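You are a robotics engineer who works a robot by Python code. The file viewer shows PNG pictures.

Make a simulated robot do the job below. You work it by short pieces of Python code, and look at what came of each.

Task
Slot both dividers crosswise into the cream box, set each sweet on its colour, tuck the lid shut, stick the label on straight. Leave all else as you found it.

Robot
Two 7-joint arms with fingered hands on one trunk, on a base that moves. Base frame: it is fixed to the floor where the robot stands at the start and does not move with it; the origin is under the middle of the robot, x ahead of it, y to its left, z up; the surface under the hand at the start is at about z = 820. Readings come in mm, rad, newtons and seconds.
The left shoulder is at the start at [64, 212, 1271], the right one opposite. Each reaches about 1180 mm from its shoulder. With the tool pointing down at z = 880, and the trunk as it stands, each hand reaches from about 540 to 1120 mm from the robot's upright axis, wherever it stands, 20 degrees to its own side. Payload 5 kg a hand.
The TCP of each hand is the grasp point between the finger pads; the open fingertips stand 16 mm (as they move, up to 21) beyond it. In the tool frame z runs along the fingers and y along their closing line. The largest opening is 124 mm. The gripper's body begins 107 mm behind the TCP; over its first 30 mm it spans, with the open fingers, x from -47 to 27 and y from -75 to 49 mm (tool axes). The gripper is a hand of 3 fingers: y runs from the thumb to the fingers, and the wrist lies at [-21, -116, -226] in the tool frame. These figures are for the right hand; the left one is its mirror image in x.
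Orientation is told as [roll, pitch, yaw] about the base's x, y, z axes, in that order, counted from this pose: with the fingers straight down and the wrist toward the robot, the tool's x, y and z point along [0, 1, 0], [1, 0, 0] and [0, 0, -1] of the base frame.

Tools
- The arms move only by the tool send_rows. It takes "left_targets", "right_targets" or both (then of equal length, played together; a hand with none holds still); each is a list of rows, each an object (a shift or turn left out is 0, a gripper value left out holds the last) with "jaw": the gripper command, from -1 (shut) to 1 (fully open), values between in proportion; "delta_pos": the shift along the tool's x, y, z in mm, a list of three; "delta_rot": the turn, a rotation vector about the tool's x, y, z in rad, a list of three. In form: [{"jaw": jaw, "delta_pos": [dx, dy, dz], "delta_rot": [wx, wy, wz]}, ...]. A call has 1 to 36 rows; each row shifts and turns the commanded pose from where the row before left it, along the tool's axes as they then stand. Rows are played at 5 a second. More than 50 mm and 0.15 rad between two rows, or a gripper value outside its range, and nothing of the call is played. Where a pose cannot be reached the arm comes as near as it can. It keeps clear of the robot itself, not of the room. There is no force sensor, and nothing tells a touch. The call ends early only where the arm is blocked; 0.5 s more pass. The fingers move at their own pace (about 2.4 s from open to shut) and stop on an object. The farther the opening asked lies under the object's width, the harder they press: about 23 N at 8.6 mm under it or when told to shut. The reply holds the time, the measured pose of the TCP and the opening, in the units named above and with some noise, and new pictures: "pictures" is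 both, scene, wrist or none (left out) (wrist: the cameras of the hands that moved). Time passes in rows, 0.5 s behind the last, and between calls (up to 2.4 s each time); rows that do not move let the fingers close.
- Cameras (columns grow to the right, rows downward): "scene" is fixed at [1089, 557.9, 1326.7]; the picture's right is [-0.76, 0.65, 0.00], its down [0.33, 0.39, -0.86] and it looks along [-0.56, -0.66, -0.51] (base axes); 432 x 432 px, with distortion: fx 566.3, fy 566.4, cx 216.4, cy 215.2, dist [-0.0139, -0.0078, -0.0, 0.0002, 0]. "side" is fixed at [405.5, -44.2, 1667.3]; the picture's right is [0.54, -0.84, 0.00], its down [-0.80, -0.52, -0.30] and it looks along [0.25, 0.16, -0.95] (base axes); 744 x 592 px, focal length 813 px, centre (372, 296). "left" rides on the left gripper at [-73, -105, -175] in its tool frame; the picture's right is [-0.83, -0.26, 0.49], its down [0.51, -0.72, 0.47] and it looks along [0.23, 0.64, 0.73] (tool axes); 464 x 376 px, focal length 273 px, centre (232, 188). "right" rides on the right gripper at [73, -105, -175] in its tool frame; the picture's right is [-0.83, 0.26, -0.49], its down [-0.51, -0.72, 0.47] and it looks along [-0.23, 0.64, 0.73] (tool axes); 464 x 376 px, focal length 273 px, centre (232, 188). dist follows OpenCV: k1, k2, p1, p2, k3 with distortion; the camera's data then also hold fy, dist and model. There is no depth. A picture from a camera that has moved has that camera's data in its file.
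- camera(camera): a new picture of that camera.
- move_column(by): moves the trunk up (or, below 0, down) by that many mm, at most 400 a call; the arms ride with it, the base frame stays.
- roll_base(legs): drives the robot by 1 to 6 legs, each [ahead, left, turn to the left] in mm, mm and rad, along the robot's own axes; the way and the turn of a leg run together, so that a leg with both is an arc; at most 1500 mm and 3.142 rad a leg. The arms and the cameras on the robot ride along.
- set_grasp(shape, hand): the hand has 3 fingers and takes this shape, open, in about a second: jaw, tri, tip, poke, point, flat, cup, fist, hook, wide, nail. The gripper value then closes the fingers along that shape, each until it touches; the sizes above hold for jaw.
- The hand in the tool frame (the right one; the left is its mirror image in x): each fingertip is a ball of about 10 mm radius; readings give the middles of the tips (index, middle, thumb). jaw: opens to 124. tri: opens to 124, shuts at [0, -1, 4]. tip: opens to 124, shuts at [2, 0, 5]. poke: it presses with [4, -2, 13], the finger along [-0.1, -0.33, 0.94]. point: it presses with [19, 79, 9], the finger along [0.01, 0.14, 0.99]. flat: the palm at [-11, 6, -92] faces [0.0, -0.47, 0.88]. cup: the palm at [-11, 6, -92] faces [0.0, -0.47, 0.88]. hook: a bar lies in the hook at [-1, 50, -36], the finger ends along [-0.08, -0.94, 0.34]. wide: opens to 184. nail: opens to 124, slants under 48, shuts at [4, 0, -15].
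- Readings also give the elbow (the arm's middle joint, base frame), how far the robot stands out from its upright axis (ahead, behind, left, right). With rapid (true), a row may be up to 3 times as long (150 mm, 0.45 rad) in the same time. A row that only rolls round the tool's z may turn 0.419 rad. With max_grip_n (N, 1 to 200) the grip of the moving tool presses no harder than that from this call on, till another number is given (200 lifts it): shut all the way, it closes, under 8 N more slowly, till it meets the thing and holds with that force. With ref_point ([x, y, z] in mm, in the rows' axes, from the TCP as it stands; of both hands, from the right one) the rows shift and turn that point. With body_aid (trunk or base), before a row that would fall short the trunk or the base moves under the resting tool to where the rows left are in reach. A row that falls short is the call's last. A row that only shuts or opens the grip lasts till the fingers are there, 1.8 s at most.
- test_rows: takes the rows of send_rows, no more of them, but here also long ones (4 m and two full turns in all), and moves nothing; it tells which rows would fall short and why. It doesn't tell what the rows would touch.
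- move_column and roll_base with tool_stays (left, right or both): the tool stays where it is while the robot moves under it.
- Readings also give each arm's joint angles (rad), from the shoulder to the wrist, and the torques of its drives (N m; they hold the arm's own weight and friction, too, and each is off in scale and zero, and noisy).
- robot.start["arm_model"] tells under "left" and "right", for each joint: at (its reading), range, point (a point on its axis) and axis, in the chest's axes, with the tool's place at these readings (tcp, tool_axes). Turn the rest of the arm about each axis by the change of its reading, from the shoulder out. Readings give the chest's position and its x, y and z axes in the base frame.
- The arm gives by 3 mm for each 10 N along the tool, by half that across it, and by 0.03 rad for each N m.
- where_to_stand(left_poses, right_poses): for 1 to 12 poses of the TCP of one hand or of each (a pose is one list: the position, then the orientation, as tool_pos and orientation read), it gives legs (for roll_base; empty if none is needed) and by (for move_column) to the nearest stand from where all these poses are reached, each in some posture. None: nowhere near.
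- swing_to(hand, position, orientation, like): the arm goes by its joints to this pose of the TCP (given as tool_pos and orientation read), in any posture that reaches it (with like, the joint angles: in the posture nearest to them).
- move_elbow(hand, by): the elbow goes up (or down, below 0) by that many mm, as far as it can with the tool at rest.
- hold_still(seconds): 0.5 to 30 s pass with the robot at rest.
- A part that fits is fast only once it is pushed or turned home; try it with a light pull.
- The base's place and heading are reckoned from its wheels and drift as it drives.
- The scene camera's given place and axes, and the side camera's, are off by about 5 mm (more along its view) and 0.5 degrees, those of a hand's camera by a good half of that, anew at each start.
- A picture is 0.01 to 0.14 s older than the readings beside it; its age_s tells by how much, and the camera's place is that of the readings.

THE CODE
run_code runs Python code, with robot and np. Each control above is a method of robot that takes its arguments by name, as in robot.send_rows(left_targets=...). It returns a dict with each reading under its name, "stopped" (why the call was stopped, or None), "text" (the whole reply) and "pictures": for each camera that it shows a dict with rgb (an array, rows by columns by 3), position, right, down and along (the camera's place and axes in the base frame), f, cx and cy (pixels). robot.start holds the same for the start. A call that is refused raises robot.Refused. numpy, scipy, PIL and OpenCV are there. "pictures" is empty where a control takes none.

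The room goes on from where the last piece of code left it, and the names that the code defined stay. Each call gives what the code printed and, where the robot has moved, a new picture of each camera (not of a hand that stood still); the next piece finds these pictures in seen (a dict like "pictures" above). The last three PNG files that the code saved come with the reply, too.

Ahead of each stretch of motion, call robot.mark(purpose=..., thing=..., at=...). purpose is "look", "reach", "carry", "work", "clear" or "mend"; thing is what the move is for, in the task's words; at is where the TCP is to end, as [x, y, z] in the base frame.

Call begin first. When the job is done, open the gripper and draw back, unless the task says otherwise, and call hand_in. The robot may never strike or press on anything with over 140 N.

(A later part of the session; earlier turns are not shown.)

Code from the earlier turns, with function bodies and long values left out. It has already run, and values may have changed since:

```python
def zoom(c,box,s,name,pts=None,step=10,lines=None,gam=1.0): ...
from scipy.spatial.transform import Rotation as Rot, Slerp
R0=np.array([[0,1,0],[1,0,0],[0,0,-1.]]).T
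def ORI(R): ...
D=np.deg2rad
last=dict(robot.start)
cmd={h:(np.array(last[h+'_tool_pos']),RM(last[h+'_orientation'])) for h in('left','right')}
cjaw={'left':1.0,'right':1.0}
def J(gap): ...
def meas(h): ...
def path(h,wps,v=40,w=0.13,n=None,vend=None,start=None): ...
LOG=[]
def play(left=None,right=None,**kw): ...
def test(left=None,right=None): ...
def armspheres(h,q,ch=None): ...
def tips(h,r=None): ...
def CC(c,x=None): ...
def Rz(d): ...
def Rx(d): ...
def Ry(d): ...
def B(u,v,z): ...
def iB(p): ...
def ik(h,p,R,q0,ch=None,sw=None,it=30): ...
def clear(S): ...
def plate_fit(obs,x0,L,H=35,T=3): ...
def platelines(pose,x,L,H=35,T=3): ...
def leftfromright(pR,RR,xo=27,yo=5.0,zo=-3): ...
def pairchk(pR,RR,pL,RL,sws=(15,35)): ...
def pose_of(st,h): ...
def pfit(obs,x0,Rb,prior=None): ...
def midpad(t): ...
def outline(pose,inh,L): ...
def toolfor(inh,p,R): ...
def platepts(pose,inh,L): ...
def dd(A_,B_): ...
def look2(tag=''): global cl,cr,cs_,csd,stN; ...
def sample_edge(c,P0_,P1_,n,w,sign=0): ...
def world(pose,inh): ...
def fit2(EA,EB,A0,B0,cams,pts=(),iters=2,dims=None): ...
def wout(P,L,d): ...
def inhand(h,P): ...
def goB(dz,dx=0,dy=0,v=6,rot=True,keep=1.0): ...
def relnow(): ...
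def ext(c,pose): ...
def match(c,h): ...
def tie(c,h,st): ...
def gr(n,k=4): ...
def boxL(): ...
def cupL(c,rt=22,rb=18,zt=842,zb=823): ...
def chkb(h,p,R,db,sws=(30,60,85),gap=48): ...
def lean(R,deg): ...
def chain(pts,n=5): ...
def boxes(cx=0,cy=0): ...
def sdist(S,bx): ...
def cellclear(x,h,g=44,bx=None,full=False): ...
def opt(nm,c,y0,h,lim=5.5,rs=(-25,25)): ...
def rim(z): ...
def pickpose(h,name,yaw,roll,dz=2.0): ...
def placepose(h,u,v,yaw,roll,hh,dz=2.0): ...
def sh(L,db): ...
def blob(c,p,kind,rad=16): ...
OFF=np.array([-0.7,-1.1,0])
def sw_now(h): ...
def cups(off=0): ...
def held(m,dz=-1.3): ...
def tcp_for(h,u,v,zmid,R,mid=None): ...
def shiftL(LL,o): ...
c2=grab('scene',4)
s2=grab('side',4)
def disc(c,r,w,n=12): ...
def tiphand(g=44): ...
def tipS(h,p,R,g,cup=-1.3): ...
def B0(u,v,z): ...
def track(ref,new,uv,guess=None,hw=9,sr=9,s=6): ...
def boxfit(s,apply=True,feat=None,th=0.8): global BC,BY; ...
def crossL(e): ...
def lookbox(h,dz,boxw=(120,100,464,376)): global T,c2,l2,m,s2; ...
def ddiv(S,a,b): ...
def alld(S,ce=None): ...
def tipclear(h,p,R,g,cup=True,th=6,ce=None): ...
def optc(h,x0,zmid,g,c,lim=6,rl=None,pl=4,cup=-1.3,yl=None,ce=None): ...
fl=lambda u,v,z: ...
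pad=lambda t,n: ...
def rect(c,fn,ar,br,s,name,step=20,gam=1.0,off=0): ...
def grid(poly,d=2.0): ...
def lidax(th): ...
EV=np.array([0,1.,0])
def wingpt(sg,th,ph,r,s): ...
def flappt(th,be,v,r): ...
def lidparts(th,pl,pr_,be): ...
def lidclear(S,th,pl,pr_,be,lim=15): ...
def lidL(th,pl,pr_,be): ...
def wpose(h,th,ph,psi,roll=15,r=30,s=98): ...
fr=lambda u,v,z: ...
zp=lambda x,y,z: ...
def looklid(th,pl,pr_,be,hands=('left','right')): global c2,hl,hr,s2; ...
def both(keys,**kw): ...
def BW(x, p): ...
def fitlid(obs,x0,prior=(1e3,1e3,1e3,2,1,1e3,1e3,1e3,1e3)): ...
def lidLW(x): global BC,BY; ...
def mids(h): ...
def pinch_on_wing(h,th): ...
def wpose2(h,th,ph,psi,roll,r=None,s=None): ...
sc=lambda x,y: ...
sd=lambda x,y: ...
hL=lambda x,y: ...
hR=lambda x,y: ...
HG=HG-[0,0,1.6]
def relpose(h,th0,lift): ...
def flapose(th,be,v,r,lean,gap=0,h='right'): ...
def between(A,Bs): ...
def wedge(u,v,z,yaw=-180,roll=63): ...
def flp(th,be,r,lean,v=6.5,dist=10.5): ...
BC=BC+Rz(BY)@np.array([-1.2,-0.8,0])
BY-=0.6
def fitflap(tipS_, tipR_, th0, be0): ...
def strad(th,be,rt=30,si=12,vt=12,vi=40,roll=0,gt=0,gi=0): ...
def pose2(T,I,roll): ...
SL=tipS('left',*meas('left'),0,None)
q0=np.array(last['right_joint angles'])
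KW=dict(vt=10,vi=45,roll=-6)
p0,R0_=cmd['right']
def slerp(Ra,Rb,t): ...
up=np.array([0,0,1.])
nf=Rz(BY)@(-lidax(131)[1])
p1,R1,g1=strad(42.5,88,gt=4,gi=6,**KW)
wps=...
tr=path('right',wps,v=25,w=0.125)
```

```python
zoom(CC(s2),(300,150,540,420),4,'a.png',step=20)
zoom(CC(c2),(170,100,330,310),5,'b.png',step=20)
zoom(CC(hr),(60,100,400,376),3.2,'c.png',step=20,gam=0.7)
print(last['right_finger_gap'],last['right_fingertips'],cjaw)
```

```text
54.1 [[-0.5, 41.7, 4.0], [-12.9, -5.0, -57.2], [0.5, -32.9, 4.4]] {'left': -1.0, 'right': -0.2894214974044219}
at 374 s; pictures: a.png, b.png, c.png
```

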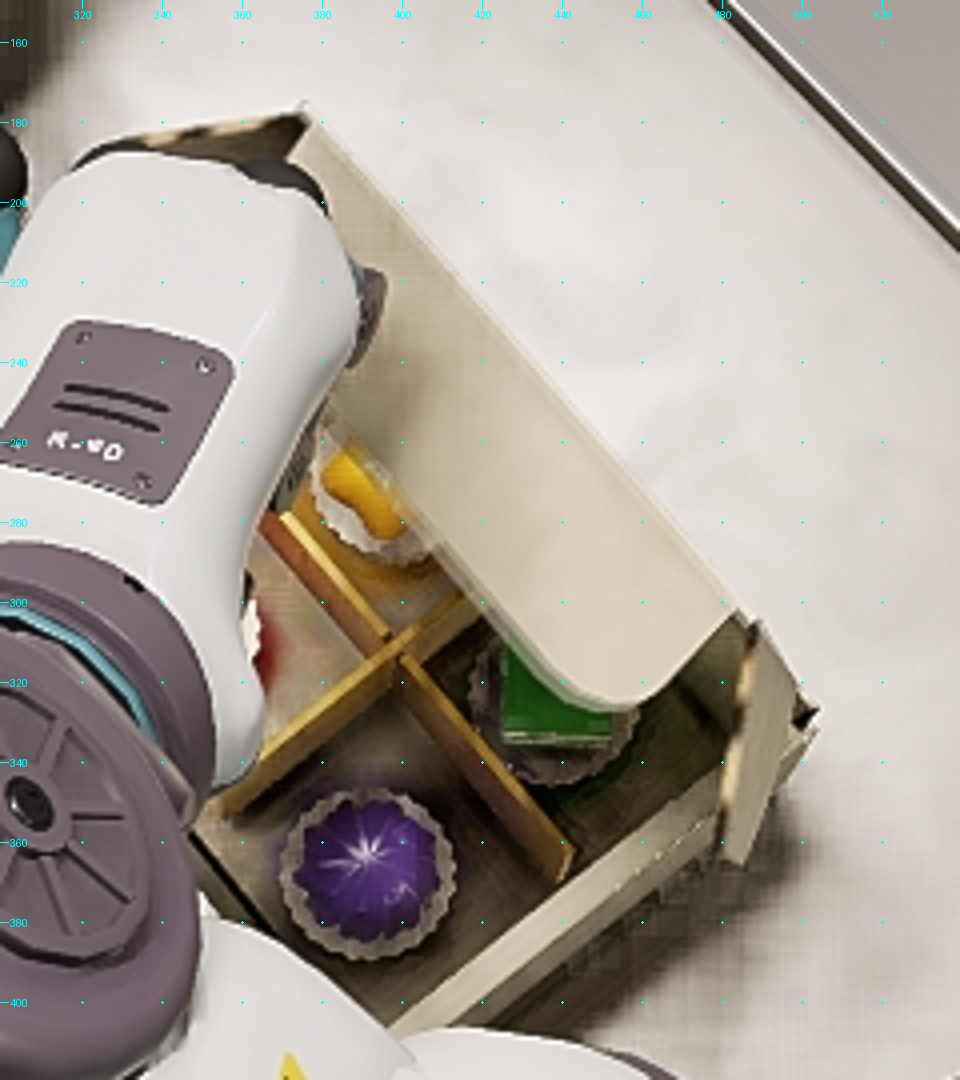

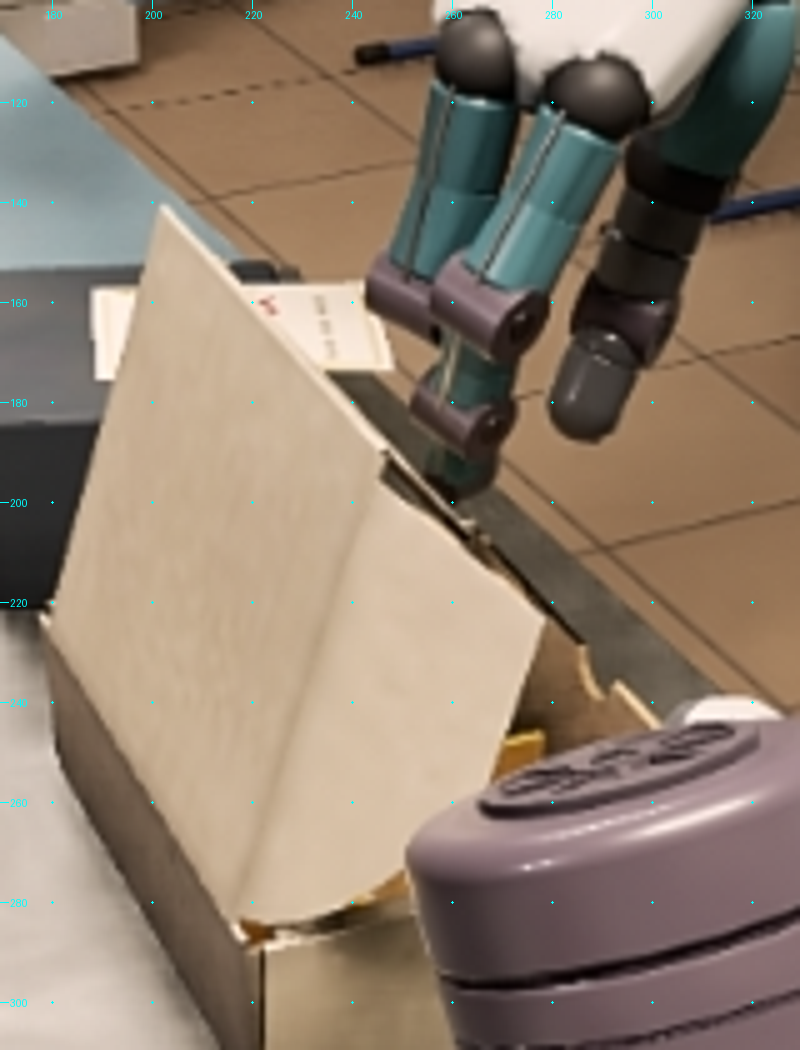

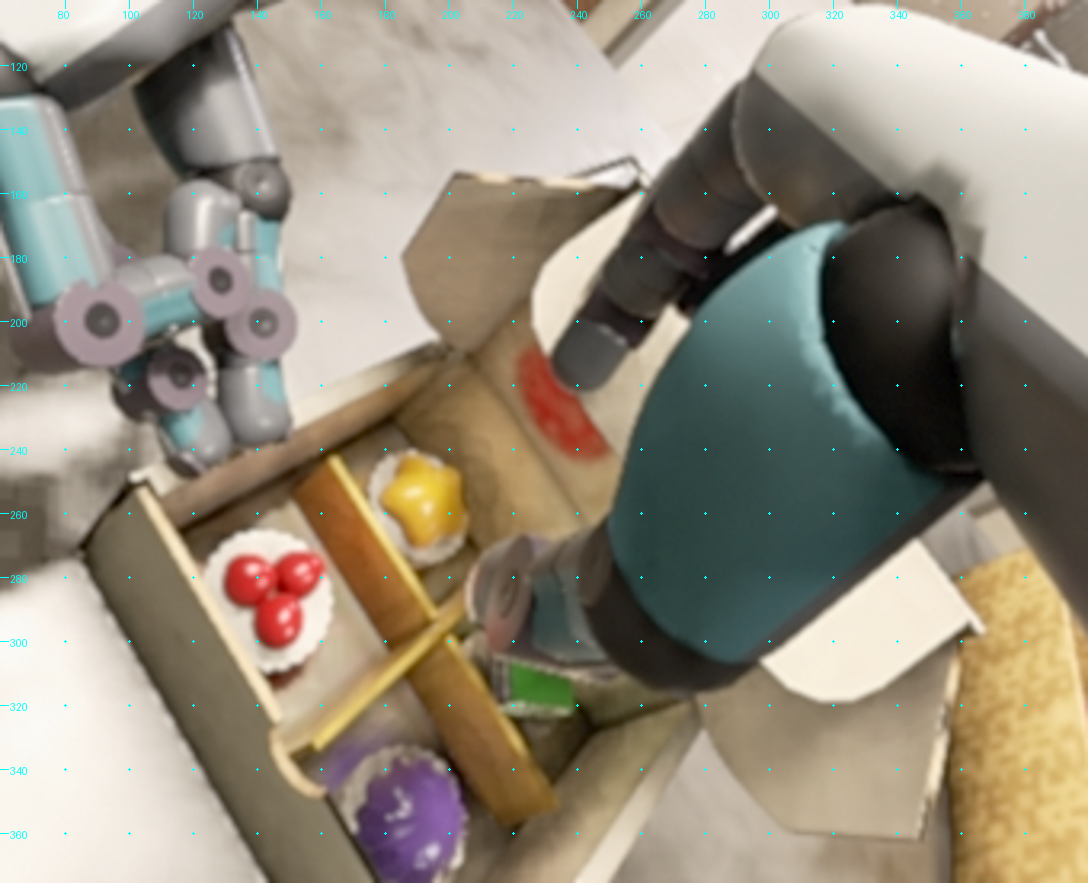

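```python
S2,C2,HR=CC(s2),CC(c2),CC(hr); HR['name']='right'
lc=lambda v:(lambda th,pl,pr_,be:HG+v*EV+133*lidax(th)[0])
wc=lambda sg,r,s:(lambda th,pl,pr_,be:wingpt(sg,th,pl if sg>0 else pr_,r,s))
fc=lambda v,r:(lambda th,pl,pr_,be:flappt(th,be,v,r))
obs=[(S2,lc(77),375.5,175.5),(S2,lc(-77),488,304),(C2,lc(-77),202,141),(C2,lc(77),246.5,190),(C2,wc(1,48,110),278.5,223.5),
(S2,wc(-1,48,110),479.5,363),(S2,wc(-1,48,57),485,365),(HR,wc(1,48,110),202,153),(HR,wc(1,48,57),185,180),(HR,wc(-1,48,110),347,362),(HR,wc(-1,48,57),308,360),
(S2,(70.3,-89,879),504,331),(C2,(70.3,89,879),222,289.5),(C2,(70.3,-89,879),178,223.5),(HR,(-70.3,89,879),101,250),(HR,(-70.3,89,820),85,272),(S2,fc(-55,50),440,322),(HR,fc(55,50),225,195),(HR,fc(-55,50),312,316)]
x=fitlid(obs,[BC[0],BC[1],BY,0,0,12,55,55,120])
L=lidLW(x)
zoom(S2,(300,150,540,420),4,'a.png',step=20,lines=L)
zoom(C2,(150,100,330,340),4,'b.png',step=20,lines=L)
zoom(HR,(60,100,400,376),3.2,'c.png',step=20,gam=0.7,lines=shiftL(L,OFF))
```

```text
cx,cy,yaw,tilt,dz,th,phl,phr,be [623.2  64.6 -18.9  -0.2  -0.6  15.4  47.1  50.2 102.5] res [ -0.2   0.2  -0.1   0.4  -0.5   0.   -0.8  -0.1  -0.5  -1.9   0.7  -1.5
  -0.8  -0.3  -0.5  -0.2  -1.1  -0.2   1.7   0.3  -1.7   0.3   0.2  -1.2
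  -0.9   0.7   0.   -2.2   0.8  -0.7  -2.4   0.7 -10.6   1.4   5.9   5.7
  -0.4  -1.5]
at 374 s; pictures: a.png, b.png, c.png
```

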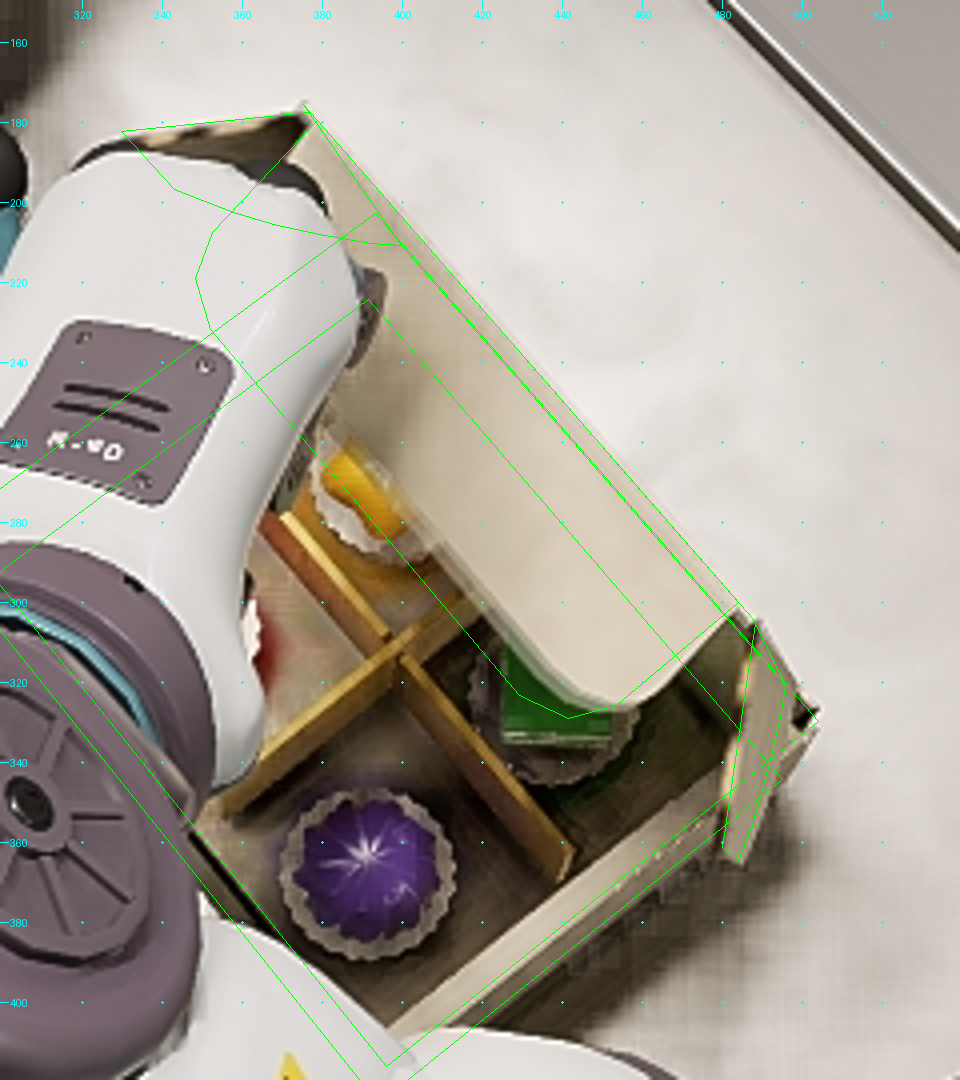

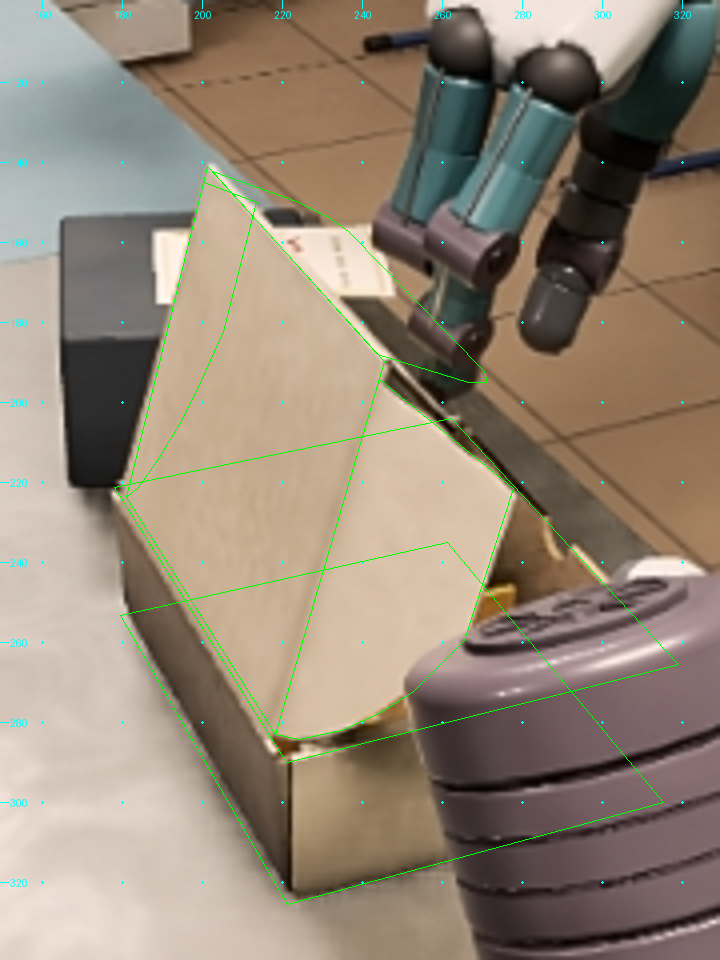

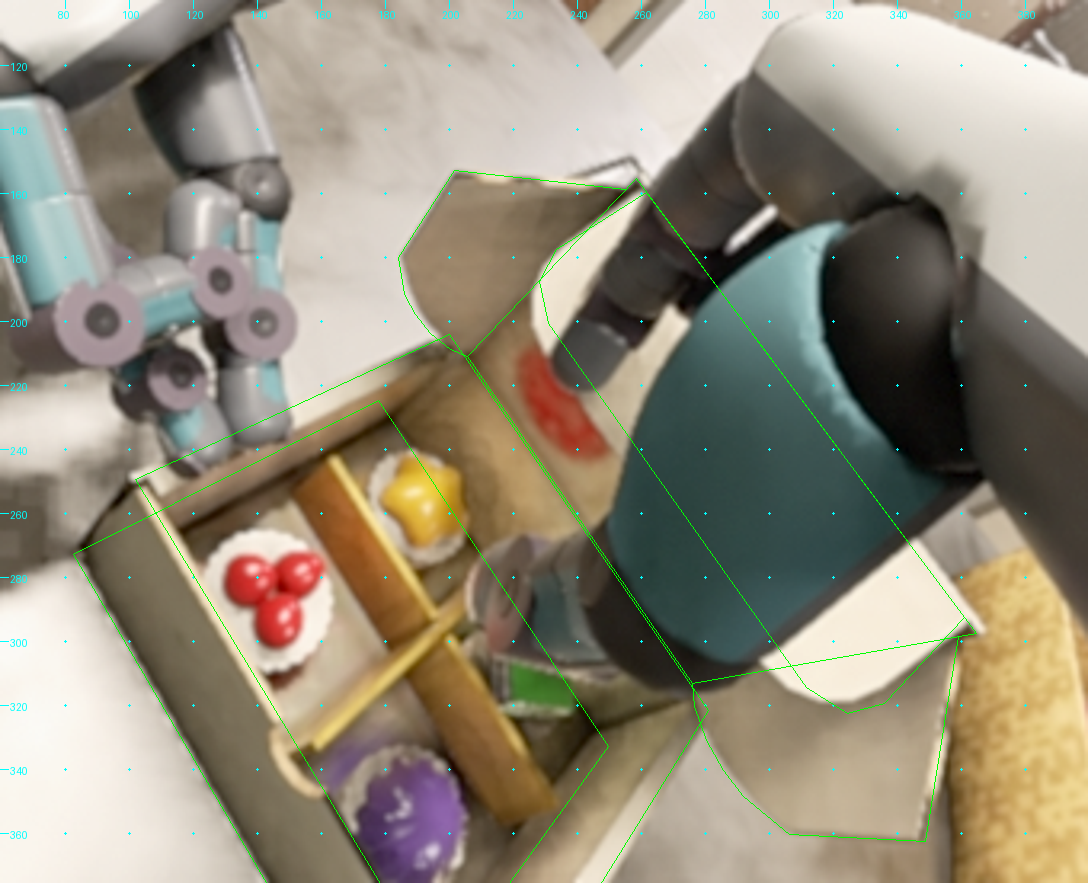

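```python
import linecache
ks=sorted([k for k in linecache.cache if k.startswith('code')],key=lambda k:int(k[4:]))
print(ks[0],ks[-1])
out=''
for k in ks:
    if 116<=int(k[4:])<=144:
        src=''.join(linecache.cache[k][2])
        if 'play(' in src or 'move_' in src or 'set_grasp' in src: out+=f'#### {k}\n'+src+'\n'
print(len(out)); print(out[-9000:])
```

```text
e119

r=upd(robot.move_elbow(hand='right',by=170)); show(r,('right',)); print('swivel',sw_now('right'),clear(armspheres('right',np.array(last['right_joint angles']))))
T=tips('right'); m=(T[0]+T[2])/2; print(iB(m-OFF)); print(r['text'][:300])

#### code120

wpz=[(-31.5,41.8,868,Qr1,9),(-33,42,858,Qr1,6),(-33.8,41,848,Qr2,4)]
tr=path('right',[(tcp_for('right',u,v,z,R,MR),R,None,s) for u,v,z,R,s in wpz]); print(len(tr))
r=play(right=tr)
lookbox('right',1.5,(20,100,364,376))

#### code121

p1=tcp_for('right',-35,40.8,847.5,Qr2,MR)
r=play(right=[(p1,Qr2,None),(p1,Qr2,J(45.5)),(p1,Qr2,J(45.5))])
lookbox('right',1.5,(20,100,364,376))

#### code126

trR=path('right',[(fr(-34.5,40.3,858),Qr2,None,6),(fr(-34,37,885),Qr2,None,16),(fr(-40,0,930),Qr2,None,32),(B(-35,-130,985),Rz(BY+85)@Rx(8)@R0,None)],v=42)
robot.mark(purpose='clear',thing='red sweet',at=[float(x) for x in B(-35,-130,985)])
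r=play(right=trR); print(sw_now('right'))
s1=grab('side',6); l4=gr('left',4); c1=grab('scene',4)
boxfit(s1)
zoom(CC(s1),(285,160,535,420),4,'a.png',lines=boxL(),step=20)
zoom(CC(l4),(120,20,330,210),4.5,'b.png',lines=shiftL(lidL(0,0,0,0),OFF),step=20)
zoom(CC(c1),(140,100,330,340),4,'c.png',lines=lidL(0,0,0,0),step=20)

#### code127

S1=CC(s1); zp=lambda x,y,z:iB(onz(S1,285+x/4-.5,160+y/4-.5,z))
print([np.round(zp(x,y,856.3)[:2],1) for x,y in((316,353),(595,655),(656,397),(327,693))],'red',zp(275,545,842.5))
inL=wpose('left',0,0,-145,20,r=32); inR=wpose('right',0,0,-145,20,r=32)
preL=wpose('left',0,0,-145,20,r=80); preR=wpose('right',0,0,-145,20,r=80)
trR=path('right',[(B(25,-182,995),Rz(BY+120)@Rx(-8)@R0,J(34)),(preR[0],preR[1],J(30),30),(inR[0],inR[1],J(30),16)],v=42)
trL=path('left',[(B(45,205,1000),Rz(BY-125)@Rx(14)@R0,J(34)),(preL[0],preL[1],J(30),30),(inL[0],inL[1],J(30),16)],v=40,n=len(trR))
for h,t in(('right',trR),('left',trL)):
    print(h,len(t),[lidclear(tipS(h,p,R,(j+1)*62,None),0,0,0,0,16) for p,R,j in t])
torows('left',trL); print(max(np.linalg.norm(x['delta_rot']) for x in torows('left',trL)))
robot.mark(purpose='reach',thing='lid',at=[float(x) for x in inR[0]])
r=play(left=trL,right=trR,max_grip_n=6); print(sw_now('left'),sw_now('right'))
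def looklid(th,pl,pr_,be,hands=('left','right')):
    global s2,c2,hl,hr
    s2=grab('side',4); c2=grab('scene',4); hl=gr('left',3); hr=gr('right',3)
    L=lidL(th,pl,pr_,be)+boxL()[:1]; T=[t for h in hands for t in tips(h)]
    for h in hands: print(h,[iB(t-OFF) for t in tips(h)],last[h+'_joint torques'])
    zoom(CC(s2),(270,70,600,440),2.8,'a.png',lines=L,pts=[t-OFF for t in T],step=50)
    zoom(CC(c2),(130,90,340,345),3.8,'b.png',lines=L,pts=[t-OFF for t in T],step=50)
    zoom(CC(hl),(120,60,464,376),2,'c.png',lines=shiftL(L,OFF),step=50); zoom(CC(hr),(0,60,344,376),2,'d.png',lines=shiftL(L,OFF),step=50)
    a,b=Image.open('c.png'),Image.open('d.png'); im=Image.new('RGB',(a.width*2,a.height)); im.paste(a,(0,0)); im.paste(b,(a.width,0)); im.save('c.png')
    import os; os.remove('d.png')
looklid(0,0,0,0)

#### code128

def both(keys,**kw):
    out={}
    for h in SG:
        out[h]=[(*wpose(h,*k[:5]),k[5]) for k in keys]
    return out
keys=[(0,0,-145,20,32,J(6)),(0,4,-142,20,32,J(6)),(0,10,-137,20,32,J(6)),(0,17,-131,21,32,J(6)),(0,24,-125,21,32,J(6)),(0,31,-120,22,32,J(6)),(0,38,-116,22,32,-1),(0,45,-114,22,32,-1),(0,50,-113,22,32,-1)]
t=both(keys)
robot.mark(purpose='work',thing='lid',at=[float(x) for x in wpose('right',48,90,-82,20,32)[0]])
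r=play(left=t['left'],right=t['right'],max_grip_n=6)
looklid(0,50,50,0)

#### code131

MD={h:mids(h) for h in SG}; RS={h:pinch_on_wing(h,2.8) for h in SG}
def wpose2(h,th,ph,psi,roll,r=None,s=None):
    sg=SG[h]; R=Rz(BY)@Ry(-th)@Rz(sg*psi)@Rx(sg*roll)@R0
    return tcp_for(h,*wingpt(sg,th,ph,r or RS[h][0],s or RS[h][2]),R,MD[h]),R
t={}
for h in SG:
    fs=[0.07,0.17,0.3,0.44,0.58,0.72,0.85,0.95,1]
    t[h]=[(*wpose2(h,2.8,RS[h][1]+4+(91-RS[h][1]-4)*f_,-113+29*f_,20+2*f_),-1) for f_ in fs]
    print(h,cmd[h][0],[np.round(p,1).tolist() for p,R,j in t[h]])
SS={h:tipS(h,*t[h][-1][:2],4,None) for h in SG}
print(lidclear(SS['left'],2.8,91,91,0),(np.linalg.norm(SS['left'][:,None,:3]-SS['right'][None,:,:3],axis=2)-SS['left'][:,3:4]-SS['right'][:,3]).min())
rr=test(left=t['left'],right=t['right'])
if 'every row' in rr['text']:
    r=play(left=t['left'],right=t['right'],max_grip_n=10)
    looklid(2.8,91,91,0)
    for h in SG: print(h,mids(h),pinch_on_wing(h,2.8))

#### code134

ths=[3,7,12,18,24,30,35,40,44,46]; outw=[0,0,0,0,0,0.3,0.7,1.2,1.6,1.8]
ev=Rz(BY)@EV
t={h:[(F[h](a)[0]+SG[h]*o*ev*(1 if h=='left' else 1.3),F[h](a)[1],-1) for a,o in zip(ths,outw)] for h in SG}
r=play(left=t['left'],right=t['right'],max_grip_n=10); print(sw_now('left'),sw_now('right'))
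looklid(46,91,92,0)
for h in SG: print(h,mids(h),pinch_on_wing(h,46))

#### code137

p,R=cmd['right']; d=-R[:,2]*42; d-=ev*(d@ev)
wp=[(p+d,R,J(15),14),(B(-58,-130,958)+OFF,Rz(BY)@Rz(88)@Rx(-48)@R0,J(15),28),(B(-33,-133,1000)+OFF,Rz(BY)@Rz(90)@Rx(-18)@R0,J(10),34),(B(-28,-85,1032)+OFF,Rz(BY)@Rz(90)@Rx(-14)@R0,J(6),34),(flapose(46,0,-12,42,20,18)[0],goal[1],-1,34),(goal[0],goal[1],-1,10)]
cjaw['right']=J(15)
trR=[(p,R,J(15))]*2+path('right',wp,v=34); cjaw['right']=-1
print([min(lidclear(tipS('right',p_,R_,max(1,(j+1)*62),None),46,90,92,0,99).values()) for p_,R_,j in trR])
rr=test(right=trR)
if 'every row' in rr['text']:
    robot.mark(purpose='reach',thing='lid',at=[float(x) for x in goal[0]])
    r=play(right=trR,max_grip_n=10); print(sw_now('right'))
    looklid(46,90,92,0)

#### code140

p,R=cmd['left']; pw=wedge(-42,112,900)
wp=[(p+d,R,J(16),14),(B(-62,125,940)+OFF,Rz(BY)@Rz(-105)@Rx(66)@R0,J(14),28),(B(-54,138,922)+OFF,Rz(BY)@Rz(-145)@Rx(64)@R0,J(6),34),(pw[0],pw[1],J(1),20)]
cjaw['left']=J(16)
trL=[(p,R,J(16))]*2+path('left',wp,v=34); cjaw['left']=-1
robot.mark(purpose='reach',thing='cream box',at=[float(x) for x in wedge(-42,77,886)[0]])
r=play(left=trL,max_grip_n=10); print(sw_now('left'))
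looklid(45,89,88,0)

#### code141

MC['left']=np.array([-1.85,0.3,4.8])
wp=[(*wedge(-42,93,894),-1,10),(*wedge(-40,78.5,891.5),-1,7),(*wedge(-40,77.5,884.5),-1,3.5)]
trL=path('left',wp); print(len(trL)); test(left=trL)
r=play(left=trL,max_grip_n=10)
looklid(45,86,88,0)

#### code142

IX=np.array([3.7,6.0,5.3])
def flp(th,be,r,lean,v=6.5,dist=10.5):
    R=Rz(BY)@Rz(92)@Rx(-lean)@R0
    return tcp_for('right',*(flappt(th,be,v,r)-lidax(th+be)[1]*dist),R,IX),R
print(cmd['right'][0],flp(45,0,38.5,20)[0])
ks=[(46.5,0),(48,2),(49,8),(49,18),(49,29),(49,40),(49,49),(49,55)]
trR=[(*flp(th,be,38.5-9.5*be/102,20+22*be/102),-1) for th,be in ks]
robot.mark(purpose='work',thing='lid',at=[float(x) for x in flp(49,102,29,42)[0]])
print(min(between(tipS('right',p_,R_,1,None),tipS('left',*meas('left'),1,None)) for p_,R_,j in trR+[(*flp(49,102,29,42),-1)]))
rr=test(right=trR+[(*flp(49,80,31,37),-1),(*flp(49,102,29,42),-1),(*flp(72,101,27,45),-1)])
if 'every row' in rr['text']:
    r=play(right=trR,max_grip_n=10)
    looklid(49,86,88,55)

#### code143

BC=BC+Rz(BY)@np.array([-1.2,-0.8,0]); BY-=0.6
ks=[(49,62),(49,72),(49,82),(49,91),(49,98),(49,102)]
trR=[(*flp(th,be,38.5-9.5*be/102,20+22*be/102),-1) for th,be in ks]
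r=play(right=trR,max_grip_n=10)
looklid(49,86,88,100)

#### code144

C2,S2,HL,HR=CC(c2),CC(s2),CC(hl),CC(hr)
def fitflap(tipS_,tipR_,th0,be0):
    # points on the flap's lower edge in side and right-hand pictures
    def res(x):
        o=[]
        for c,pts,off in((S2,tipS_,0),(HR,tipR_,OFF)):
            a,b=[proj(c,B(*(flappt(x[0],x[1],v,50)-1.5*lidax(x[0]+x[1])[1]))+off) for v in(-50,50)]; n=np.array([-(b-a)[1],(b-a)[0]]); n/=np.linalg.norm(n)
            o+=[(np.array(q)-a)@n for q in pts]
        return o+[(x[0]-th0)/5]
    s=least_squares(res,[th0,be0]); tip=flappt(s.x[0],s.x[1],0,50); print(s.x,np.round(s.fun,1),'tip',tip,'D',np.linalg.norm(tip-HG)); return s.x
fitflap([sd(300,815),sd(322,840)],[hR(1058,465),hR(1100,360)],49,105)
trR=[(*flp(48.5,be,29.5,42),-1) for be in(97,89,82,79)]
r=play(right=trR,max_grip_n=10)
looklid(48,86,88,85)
at 374 s; pictures: none, as the robot has not moved
```

```python
for L_ in LOG[-16:]:
    print(L_['t'],*[(h[0],np.round(iB(tips(h,L_)[0]-OFF)).tolist(),np.round(np.rad2deg(L_[h+'_orientation'])).tolist(),L_[h+'_finger_gap']) for h in('left','right')])
```

```text
280.6 ('l', [-7.0, 246.0, 1018.0], [0.0, -0.0, -90.0], 44.1) ('r', [1.0, 71.0, 888.0], [22.0, 0.0, 31.0], 40.9)
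285.0 ('l', [-7.0, 246.0, 1017.0], [-0.0, -0.0, -90.0], 44.1) ('r', [1.0, 71.0, 846.0], [23.0, 0.0, 33.0], 40.8)
286.5 ('l', [-7.0, 246.0, 1017.0], [-0.0, -0.0, -90.0], 44.1) ('r', [1.0, 72.0, 846.0], [23.0, 0.0, 33.0], 45.1)
290.0 ('l', [-7.0, 246.0, 1017.0], [-0.0, -0.0, -90.0], 44.1) ('r', [-11.0, -92.0, 981.0], [8.0, -0.0, 69.0], 45.7)
293.6 ('l', [61.0, 104.0, 979.0], [20.0, -0.0, -161.0], 29.4) ('r', [70.0, -86.0, 977.0], [-20.0, 0.0, 129.0], 29.2)
296.8 ('l', [51.0, 103.0, 980.0], [22.0, 0.0, -129.0], 4.4) ('r', [61.0, -82.0, 978.0], [-22.0, 0.0, 97.0], 6.3)
299.2 ('l', [42.0, 74.0, 980.0], [25.0, -0.0, -99.0], 4.5) ('r', [49.0, -55.0, 978.0], [-25.0, -1.0, 69.0], 4.1)
301.8 ('l', [-18.0, 72.0, 931.0], [69.0, -4.0, -101.0], 3.8) ('r', [-10.0, -62.0, 927.0], [-69.0, -6.0, 72.0], 4.2)
307.5 ('l', [-18.0, 72.0, 931.0], [69.0, -4.0, -101.0], 3.5) ('r', [-43.0, 8.0, 1010.0], [-20.0, 0.0, 76.0], 0.0)
313.4 ('l', [-50.0, 114.0, 896.0], [63.0, -0.0, 161.0], 0.0) ('r', [-43.0, 7.0, 1010.0], [-20.0, 0.0, 76.0], 0.0)
322.2 ('l', [-48.0, 77.0, 886.0], [63.0, -0.0, 161.0], 0.0) ('r', [-43.0, 7.0, 1010.0], [-20.0, 0.0, 76.0], 0.0)
329.1 ('l', [-49.0, 77.0, 887.0], [63.0, -0.0, 162.0], 0.0) ('r', [-66.0, 6.0, 972.0], [-32.0, 0.0, 74.0], 0.0)
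336.9 ('l', [-49.0, 77.0, 887.0], [63.0, -0.0, 162.0], 0.0) ('r', [-59.0, 5.0, 949.0], [-42.0, 0.0, 73.0], 0.0)
344.8 ('l', [-48.0, 77.0, 887.0], [63.0, -0.0, 161.0], 0.0) ('r', [-61.0, 6.0, 960.0], [-42.0, 0.0, 73.0], 0.0)
353.3 ('l', [-52.0, 91.0, 889.0], [63.0, -0.0, 161.0], 0.0) ('r', [-61.0, 6.0, 960.0], [-42.0, 0.0, 73.0], 0.0)
369.3 ('l', [-52.0, 90.0, 889.0], [63.0, -0.0, 161.0], 0.0) ('r', [8.0, 48.0, 986.0], [-6.0, -10.0, 13.0], 54.1)
at 374 s; pictures: none, as the robot has not moved
```

```python
BC=np.array([622.6,64.6,0]); BY=-18.9
p,R=cmd['right']; d=lambda u,v,z:Rz(BY)@np.array([u,v,z],float)
Rm=Rz(6)@R
tr=path('right',[(p+d(-7,0,9),R,None,9),(p+d(-14,-1,26),R,None,14),(p+d(-12,-14,48),slerp(R,Rm,.4),None,22),(p+d(0,-45,62),Rm,None,28)])
print(len(tr))
rr=test(right=tr)
if 'every row' in rr['text']:
    robot.mark(purpose='mend',thing='lid',at=tr[-1][0].tolist())
    play(right=tr)
    looklid(15,48,50,95)
```

```text
8
every row is in reach
right fingertips at the last pose, as now bent (base frame): [[618.0, 66.0, 1043.0], [576.0, 43.0, 1098.0], [558.0, 44.0, 1033.0]]
t 378.4 stopped None
right [588.1, 52.6, 1042.0] [ -6.  -10.1  19.4] gap 43.1 err [ 0.3 -2.8 -0.6] elbow [405.4, -379.9, 1031.9] q [0.757, 0.449, -1.063, 2.396, 0.127, -1.768, 0.86] tips [[-0.9, 31.9, 4.7], [-12.9, -5.0, -57.2], [0.5, -32.9, 4.4]]
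left [array([-54.6,  90.3, 889.2]), array([-42.3, 139.4, 931.7]), array([-37.6,  90.6, 893.2])] [26.09, 15.8, 7.21, 5.99, -1.14, -0.08, 0.44]
right [array([  -2.3,   -2.4, 1043.1]), array([ -36.1,  -36. , 1098.4]), array([ -53.3,  -40.8, 1031.8])] [26.89, -0.56, 8.37, 6.85, -0.49, 1.28, 0.37]
at 383 s; pictures: scene, right, side, a.png, b.png, c.png
```

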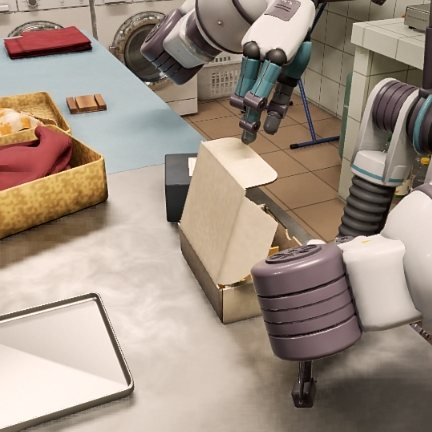

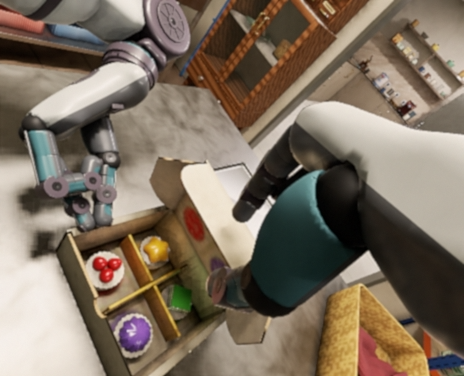

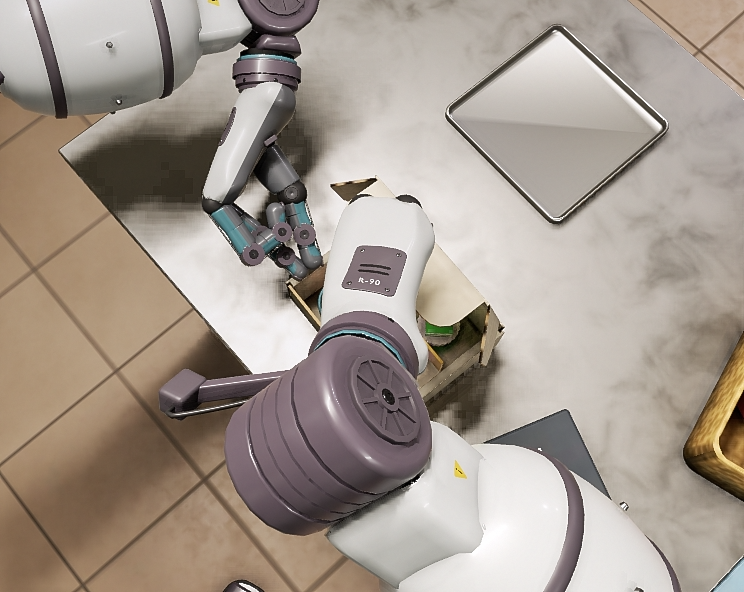

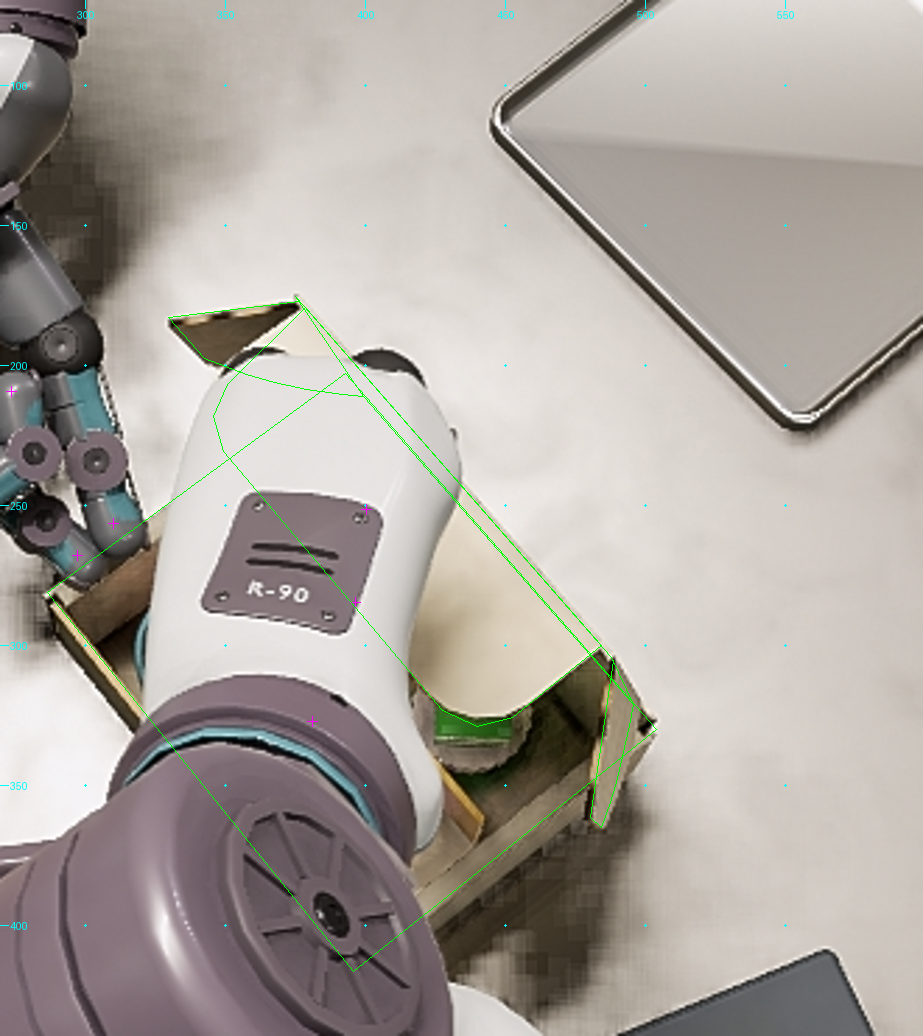

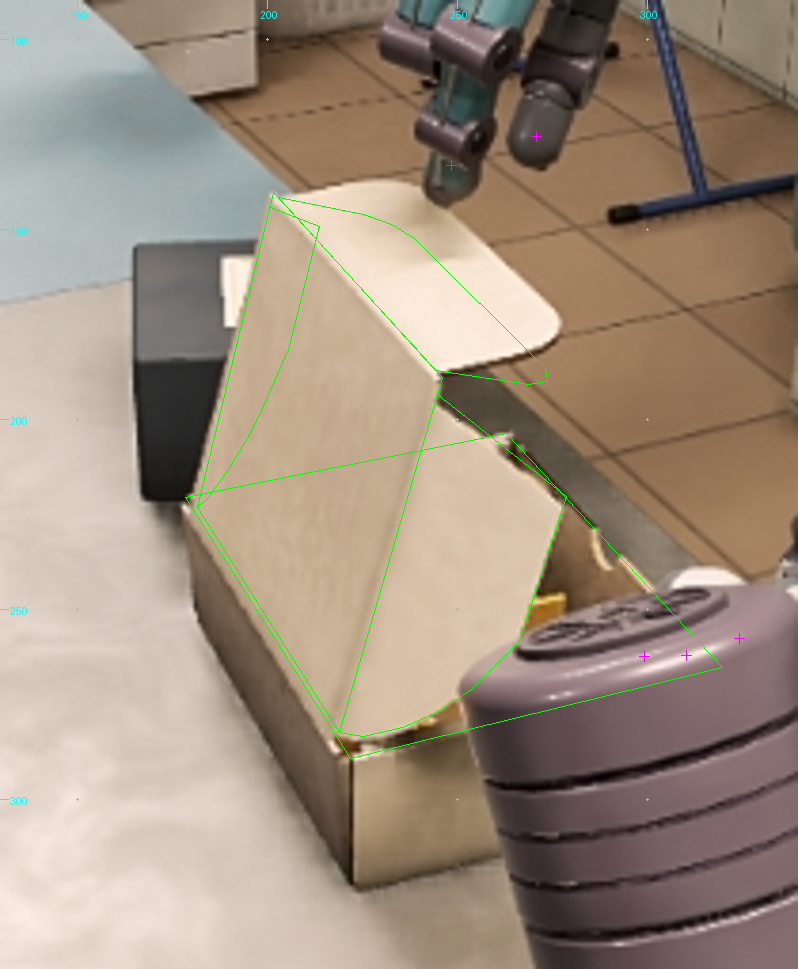

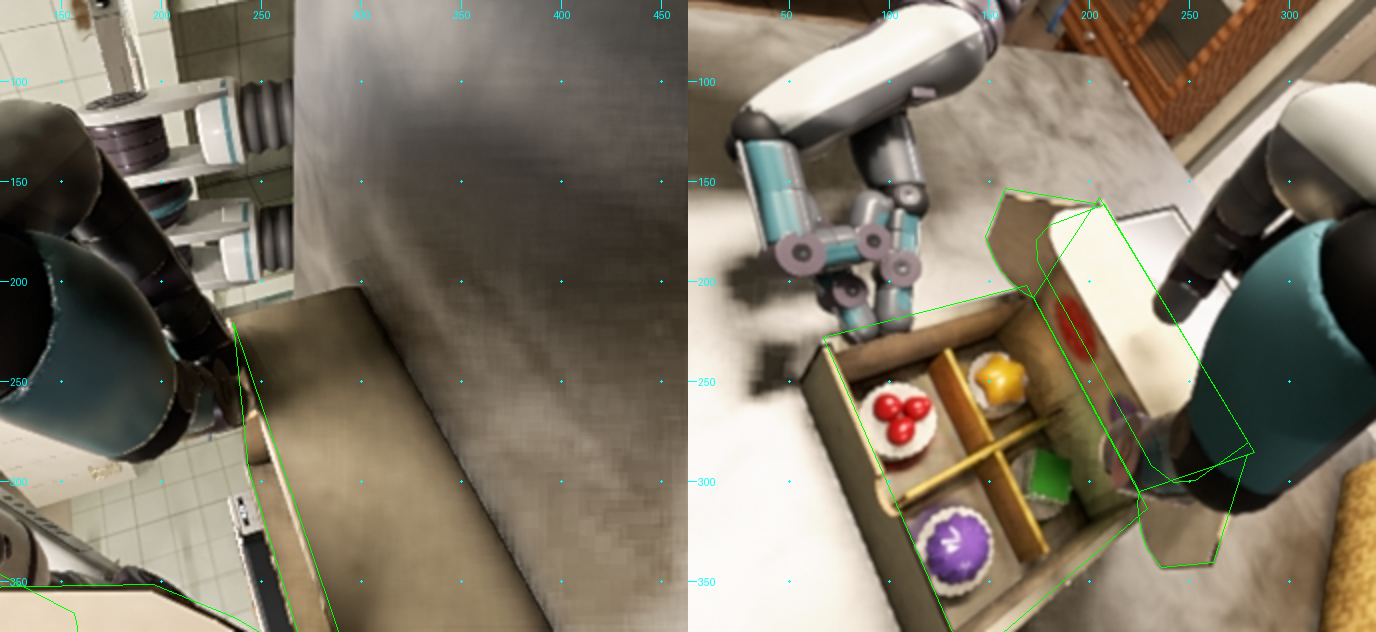

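```python
def wno(sg,th,ph): return sg*np.sin(D(ph))*EV-np.cos(D(ph))*lidax(th)[1]
LN=78.
def sideR(th,ph,r,s=98,off=0,si=116,gi=2.5,roll=0):
    es,en=lidax(th)
    T=wingpt(-1,th,ph,r,s)+wno(-1,th,ph)*(11.0+off)
    I=HG+si*es-en*(10+gi); d=I-T; I=I+EV*(T[1]+np.sqrt(LN**2-d[0]**2-d[2]**2))
    return pose2(T,I,roll)[:2]
IXL=np.array([-4.0,7.5,5.5])
def sideL(th,ph,r,s=98,off=0,yaw=-160,roll=63):
    R=Rz(BY)@Rz(yaw)@Rx(roll)@R0
    return tcp_for('left',*(wingpt(1,th,ph,r,s)+wno(1,th,ph)*(10.0+off)),R,IXL),R
qR=np.array(last['right_joint angles']); qL=np.array(last['left_joint angles'])
print(sw_now('right'),sw_now('left'))
st=[(15.4,50,41),(17,91,35),(35,91,35),(55,90,35)]
for roll in(-20,0,20):
    for th,ph,r in st:
        p,R=sideR(th,ph,r,roll=roll,gi=10 if ph<60 else 2.5); S=tipS('right',p,R,LN-19.8,None); o=[]
        for sw in(55,75):
            q,e=ik('right',p,R,qR,None,sw,100); o.append((round(e),np.round(q[3:],2).tolist(),min(clear(armspheres('right',q))[k] for k in('table','disp','basket'))))
        print('R',roll,th,np.round(np.rad2deg(ORI(R))),o,lidclear(S,th,ph,ph,74,12))
for yaw,roll in((-160,63),(-165,50),(-150,63)):
    for th,ph,r in st:
        p,R=sideL(th,ph,r,yaw=yaw,roll=roll); S=tipS('left',p,R,0,None); o=[]
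        for sw in(60,79):
            q,e=ik('left',p,R,qL,None,sw,100); o.append((round(e),np.round(q[3:],2).tolist()))
        print('L',yaw,roll,th,o,lidclear(S,th,ph,ph,74,12))
```

```text
47 79
R -20 15.4 [-20. -23.  39.] [(0, [2.38, -0.08, -1.15, 0.6], 154), (0, [2.38, -0.12, -1.19, 0.96], 179)] {'wr': -1.1, 'lid': 5.5, 'flap': 5.5}
R -20 17 [-20. -25.  36.] [(0, [2.36, -0.19, -1.23, 0.72], 139), (0, [2.36, -0.19, -1.29, 1.06], 171)] {'wr': -0.4, 'lid': -0.9, 'flap': -0.9}
R -20 35 [-19. -34.  44.] [(0, [2.36, -0.38, -0.89, 0.77], 130), (0, [2.36, -0.49, -1.03, 1.14], 130)] {'wr': -0.5, 'lid': -1.0, 'flap': -0.6}
R -20 55 [-19. -40.  58.] [(0, [2.27, -0.31, -0.4, 0.62], 80), (0, [2.27, -0.73, -0.57, 1.23], 79)] {'wr': -0.7, 'lid': 2.0, 'flap': 6.6}
R 0 15.4 [  0. -23.  38.] [(0, [2.32, 0.41, -0.9, 0.46], 166), (0, [2.32, 0.25, -0.79, 0.88], 183)] {'wr': -0.8, 'lid': 9.4, 'flap': 11.2}
R 0 17 [  0. -24.  36.] [(0, [2.32, 0.24, -0.92, 0.62], 158), (0, [2.32, 0.09, -0.86, 1.04], 175)] {'wr': -0.6, 'lid': -1.2, 'flap': -0.6}
R 0 35 [  1. -33.  44.] [(0, [2.3, 0.26, -0.59, 0.46], 132), (0, [2.3, -0.14, -0.56, 1.07], 132)] {'wr': -0.6, 'lid': 2.0, 'flap': 4.5}
R 0 55 [  1. -40.  58.] [(0, [2.18, 1.06, -0.36, -0.43], 83), (0, [2.18, 0.11, -0.15, 0.69], 83)] {'wr': -0.7, 'lid': 2.0, 'flap': 10.4}
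R 20 15.4 [ 21. -22.  38.] [(0, [2.18, 1.0, -0.75, 0.18], 164), (0, [2.18, 0.88, -0.49, 0.5], 168)] {'wr': -1.0, 'lid': 9.4}
R 20 17 [ 21. -24.  35.] [(0, [2.2, 0.83, -0.7, 0.34], 158), (0, [2.2, 0.6, -0.48, 0.77], 159)] {'wr': -0.7, 'lid': 2.0, 'flap': 5.7}
R 20 35 [ 21. -33.  44.] [(0, [2.15, 1.17, -0.51, -0.15], 116), (0, [2.15, 0.89, -0.24, 0.3], 116)] {'wr': -0.7, 'lid': 2.0, 'flap': 10.2}
R 20 55 [ 21. -39.  58.] [(0, [2.01, 1.8, -0.61, -0.87], 69), (0, [2.01, 2.23, -0.33, -1.16], 69)] {'wr': -0.7, 'lid': 2.0, 'flap': 10.4}
L -160 63 15.4 [(0, [1.43, -1.02, 1.82, 0.24]), (0, [1.43, -0.79, 1.64, 0.1])] {'wl': -2.6}
L -160 63 17 [(0, [1.5, -1.02, 1.78, 0.26]), (0, [1.5, -0.8, 1.59, 0.12])] {'wl': -2.2, 'lid': 10.9}
L -160 63 35 [(0, [1.53, -1.05, 1.77, 0.24]), (0, [1.53, -0.83, 1.58, 0.1])] {'wl': -2.1, 'lid': 11.9}
L -160 63 55 [(0, [1.52, -1.09, 1.78, 0.19]), (0, [1.52, -0.87, 1.58, 0.06])] {'wl': -2.2}
L -165 50 15.4 [(0, [1.46, -1.15, 1.9, 0.37]), (0, [1.46, -0.94, 1.71, 0.25])] {'wl': -2.9}
L -165 50 17 [(0, [1.53, -1.15, 1.86, 0.4]), (0, [1.53, -0.94, 1.66, 0.28])] {'wl': -2.5, 'lid': 9.0}
L -165 50 35 [(0, [1.56, -1.18, 1.85, 0.39]), (0, [1.56, -0.97, 1.64, 0.27])] {'wl': -2.5, 'lid': 10.2}
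L -165 50 55 [(0, [1.56, -1.22, 1.85, 0.34]), (0, [1.56, -1.01, 1.63, 0.24])] {'wl': -2.5}
L -150 63 15.4 [(0, [1.53, -1.02, 1.66, 0.32]), (0, [1.53, -0.78, 1.47, 0.17])] {'wl': -3.8}
L -150 63 17 [(0, [1.6, -1.03, 1.62, 0.35]), (0, [1.6, -0.8, 1.42, 0.19])] {'wl': -2.5}
L -150 63 35 [(0, [1.62, -1.06, 1.62, 0.32]), (0, [1.62, -0.83, 1.42, 0.17])] {'wl': -2.4}
L -150 63 55 [(0, [1.61, -1.09, 1.62, 0.27]), (0, [1.61, -0.86, 1.42, 0.13])] {'wl': -2.5}
at 383 s; pictures: none, as the robot has not moved
```

```python
TH=15.4; PL,PR=47.3,50.2
gR=sideR(TH,PR,41,off=6,gi=11,roll=14); gL=sideL(TH,PL,41,off=6)
p,R=cmd['right']; JR=J(LN-19.8)
trR=path('right',[((p+gR[0])/2+d(0,-8,32),slerp(R,gR[1],.55),JR),(gR[0]+d(8,-6,38),slerp(R,gR[1],.92),JR,22),(gR[0],gR[1],JR,14)],v=32)
p,R=cmd['left']
trL=path('left',[(p+d(0,4,16),R,-1,10),(p+d(16,36,52),slerp(R,gL[1],.45),-1),(gL[0]+d(-20,16,-6),slerp(R,gL[1],.9),-1),(gL[0],gL[1],-1,12)],v=30,n=len(trR))
for h,t in(('right',trR),('left',trL)):
    print(h,len(t),[min(lidclear(tipS(h,p,R,max(0,(j+1)*62),None),TH,PL,PR,74,99).values()) for p,R,j in t])
fs=[0,0.1,0.23,0.38,0.54,0.7,0.84,0.94,1]
fR=[(*sideR(TH+1.6*f,PR+(90.5-PR)*f,41-6*f,gi=11-6.5*f,roll=14-3*f),JR) for f in fs]
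fL=[(*sideL(TH+1.6*f,PL+(90.5-PL)*f,41.5-6.8*f),-1) for f in fs]
print([lidclear(tipS('right',p,R,LN-19.8,None),TH+1.6*f,60,PR+(90.5-PR)*f,74,6) for (p,R,j),f in zip(fR,fs)])
print(min(between(tipS('right',*a[:2],58,None),tipS('left',*b[:2],0,None)) for a,b in zip(trR+fR,trL+fL)))
rr=test(left=trL+fL,right=trR+fR)
```

```text
right 11 [25.1, 23.8, 20.1, 21.4, 26.6, 25.1, 24.0, 19.5, 14.8, 9.1, 5.1]
left 11 [-2.3, 3.3, 13.3, 29.7, 29.2, 15.9, 13.8, 9.7, 6.7, 5.0, 3.3]
[{'wr': -0.9}, {'wr': -0.9}, {'wr': -0.9}, {'wr': -0.8}, {'wr': -0.8}, {'wr': -0.7, 'lid': 5.9}, {'wr': -0.7, 'lid': 3.1}, {'wr': -0.7, 'lid': 1.4, 'flap': 4.1}, {'wr': -0.6, 'lid': 0.7, 'flap': 2.9}]
108
every row is in reach
left fingertips at the last pose, as now bent (base frame): [[656.0, 143.0, 966.0], [667.0, 192.0, 1009.0], [673.0, 143.0, 970.0]]
right fingertips at the last pose, as now bent (base frame): [[655.0, 14.0, 993.0], [621.0, -39.0, 1030.0], [605.0, -19.0, 967.0]]
at 385 s; pictures: scene, side
```

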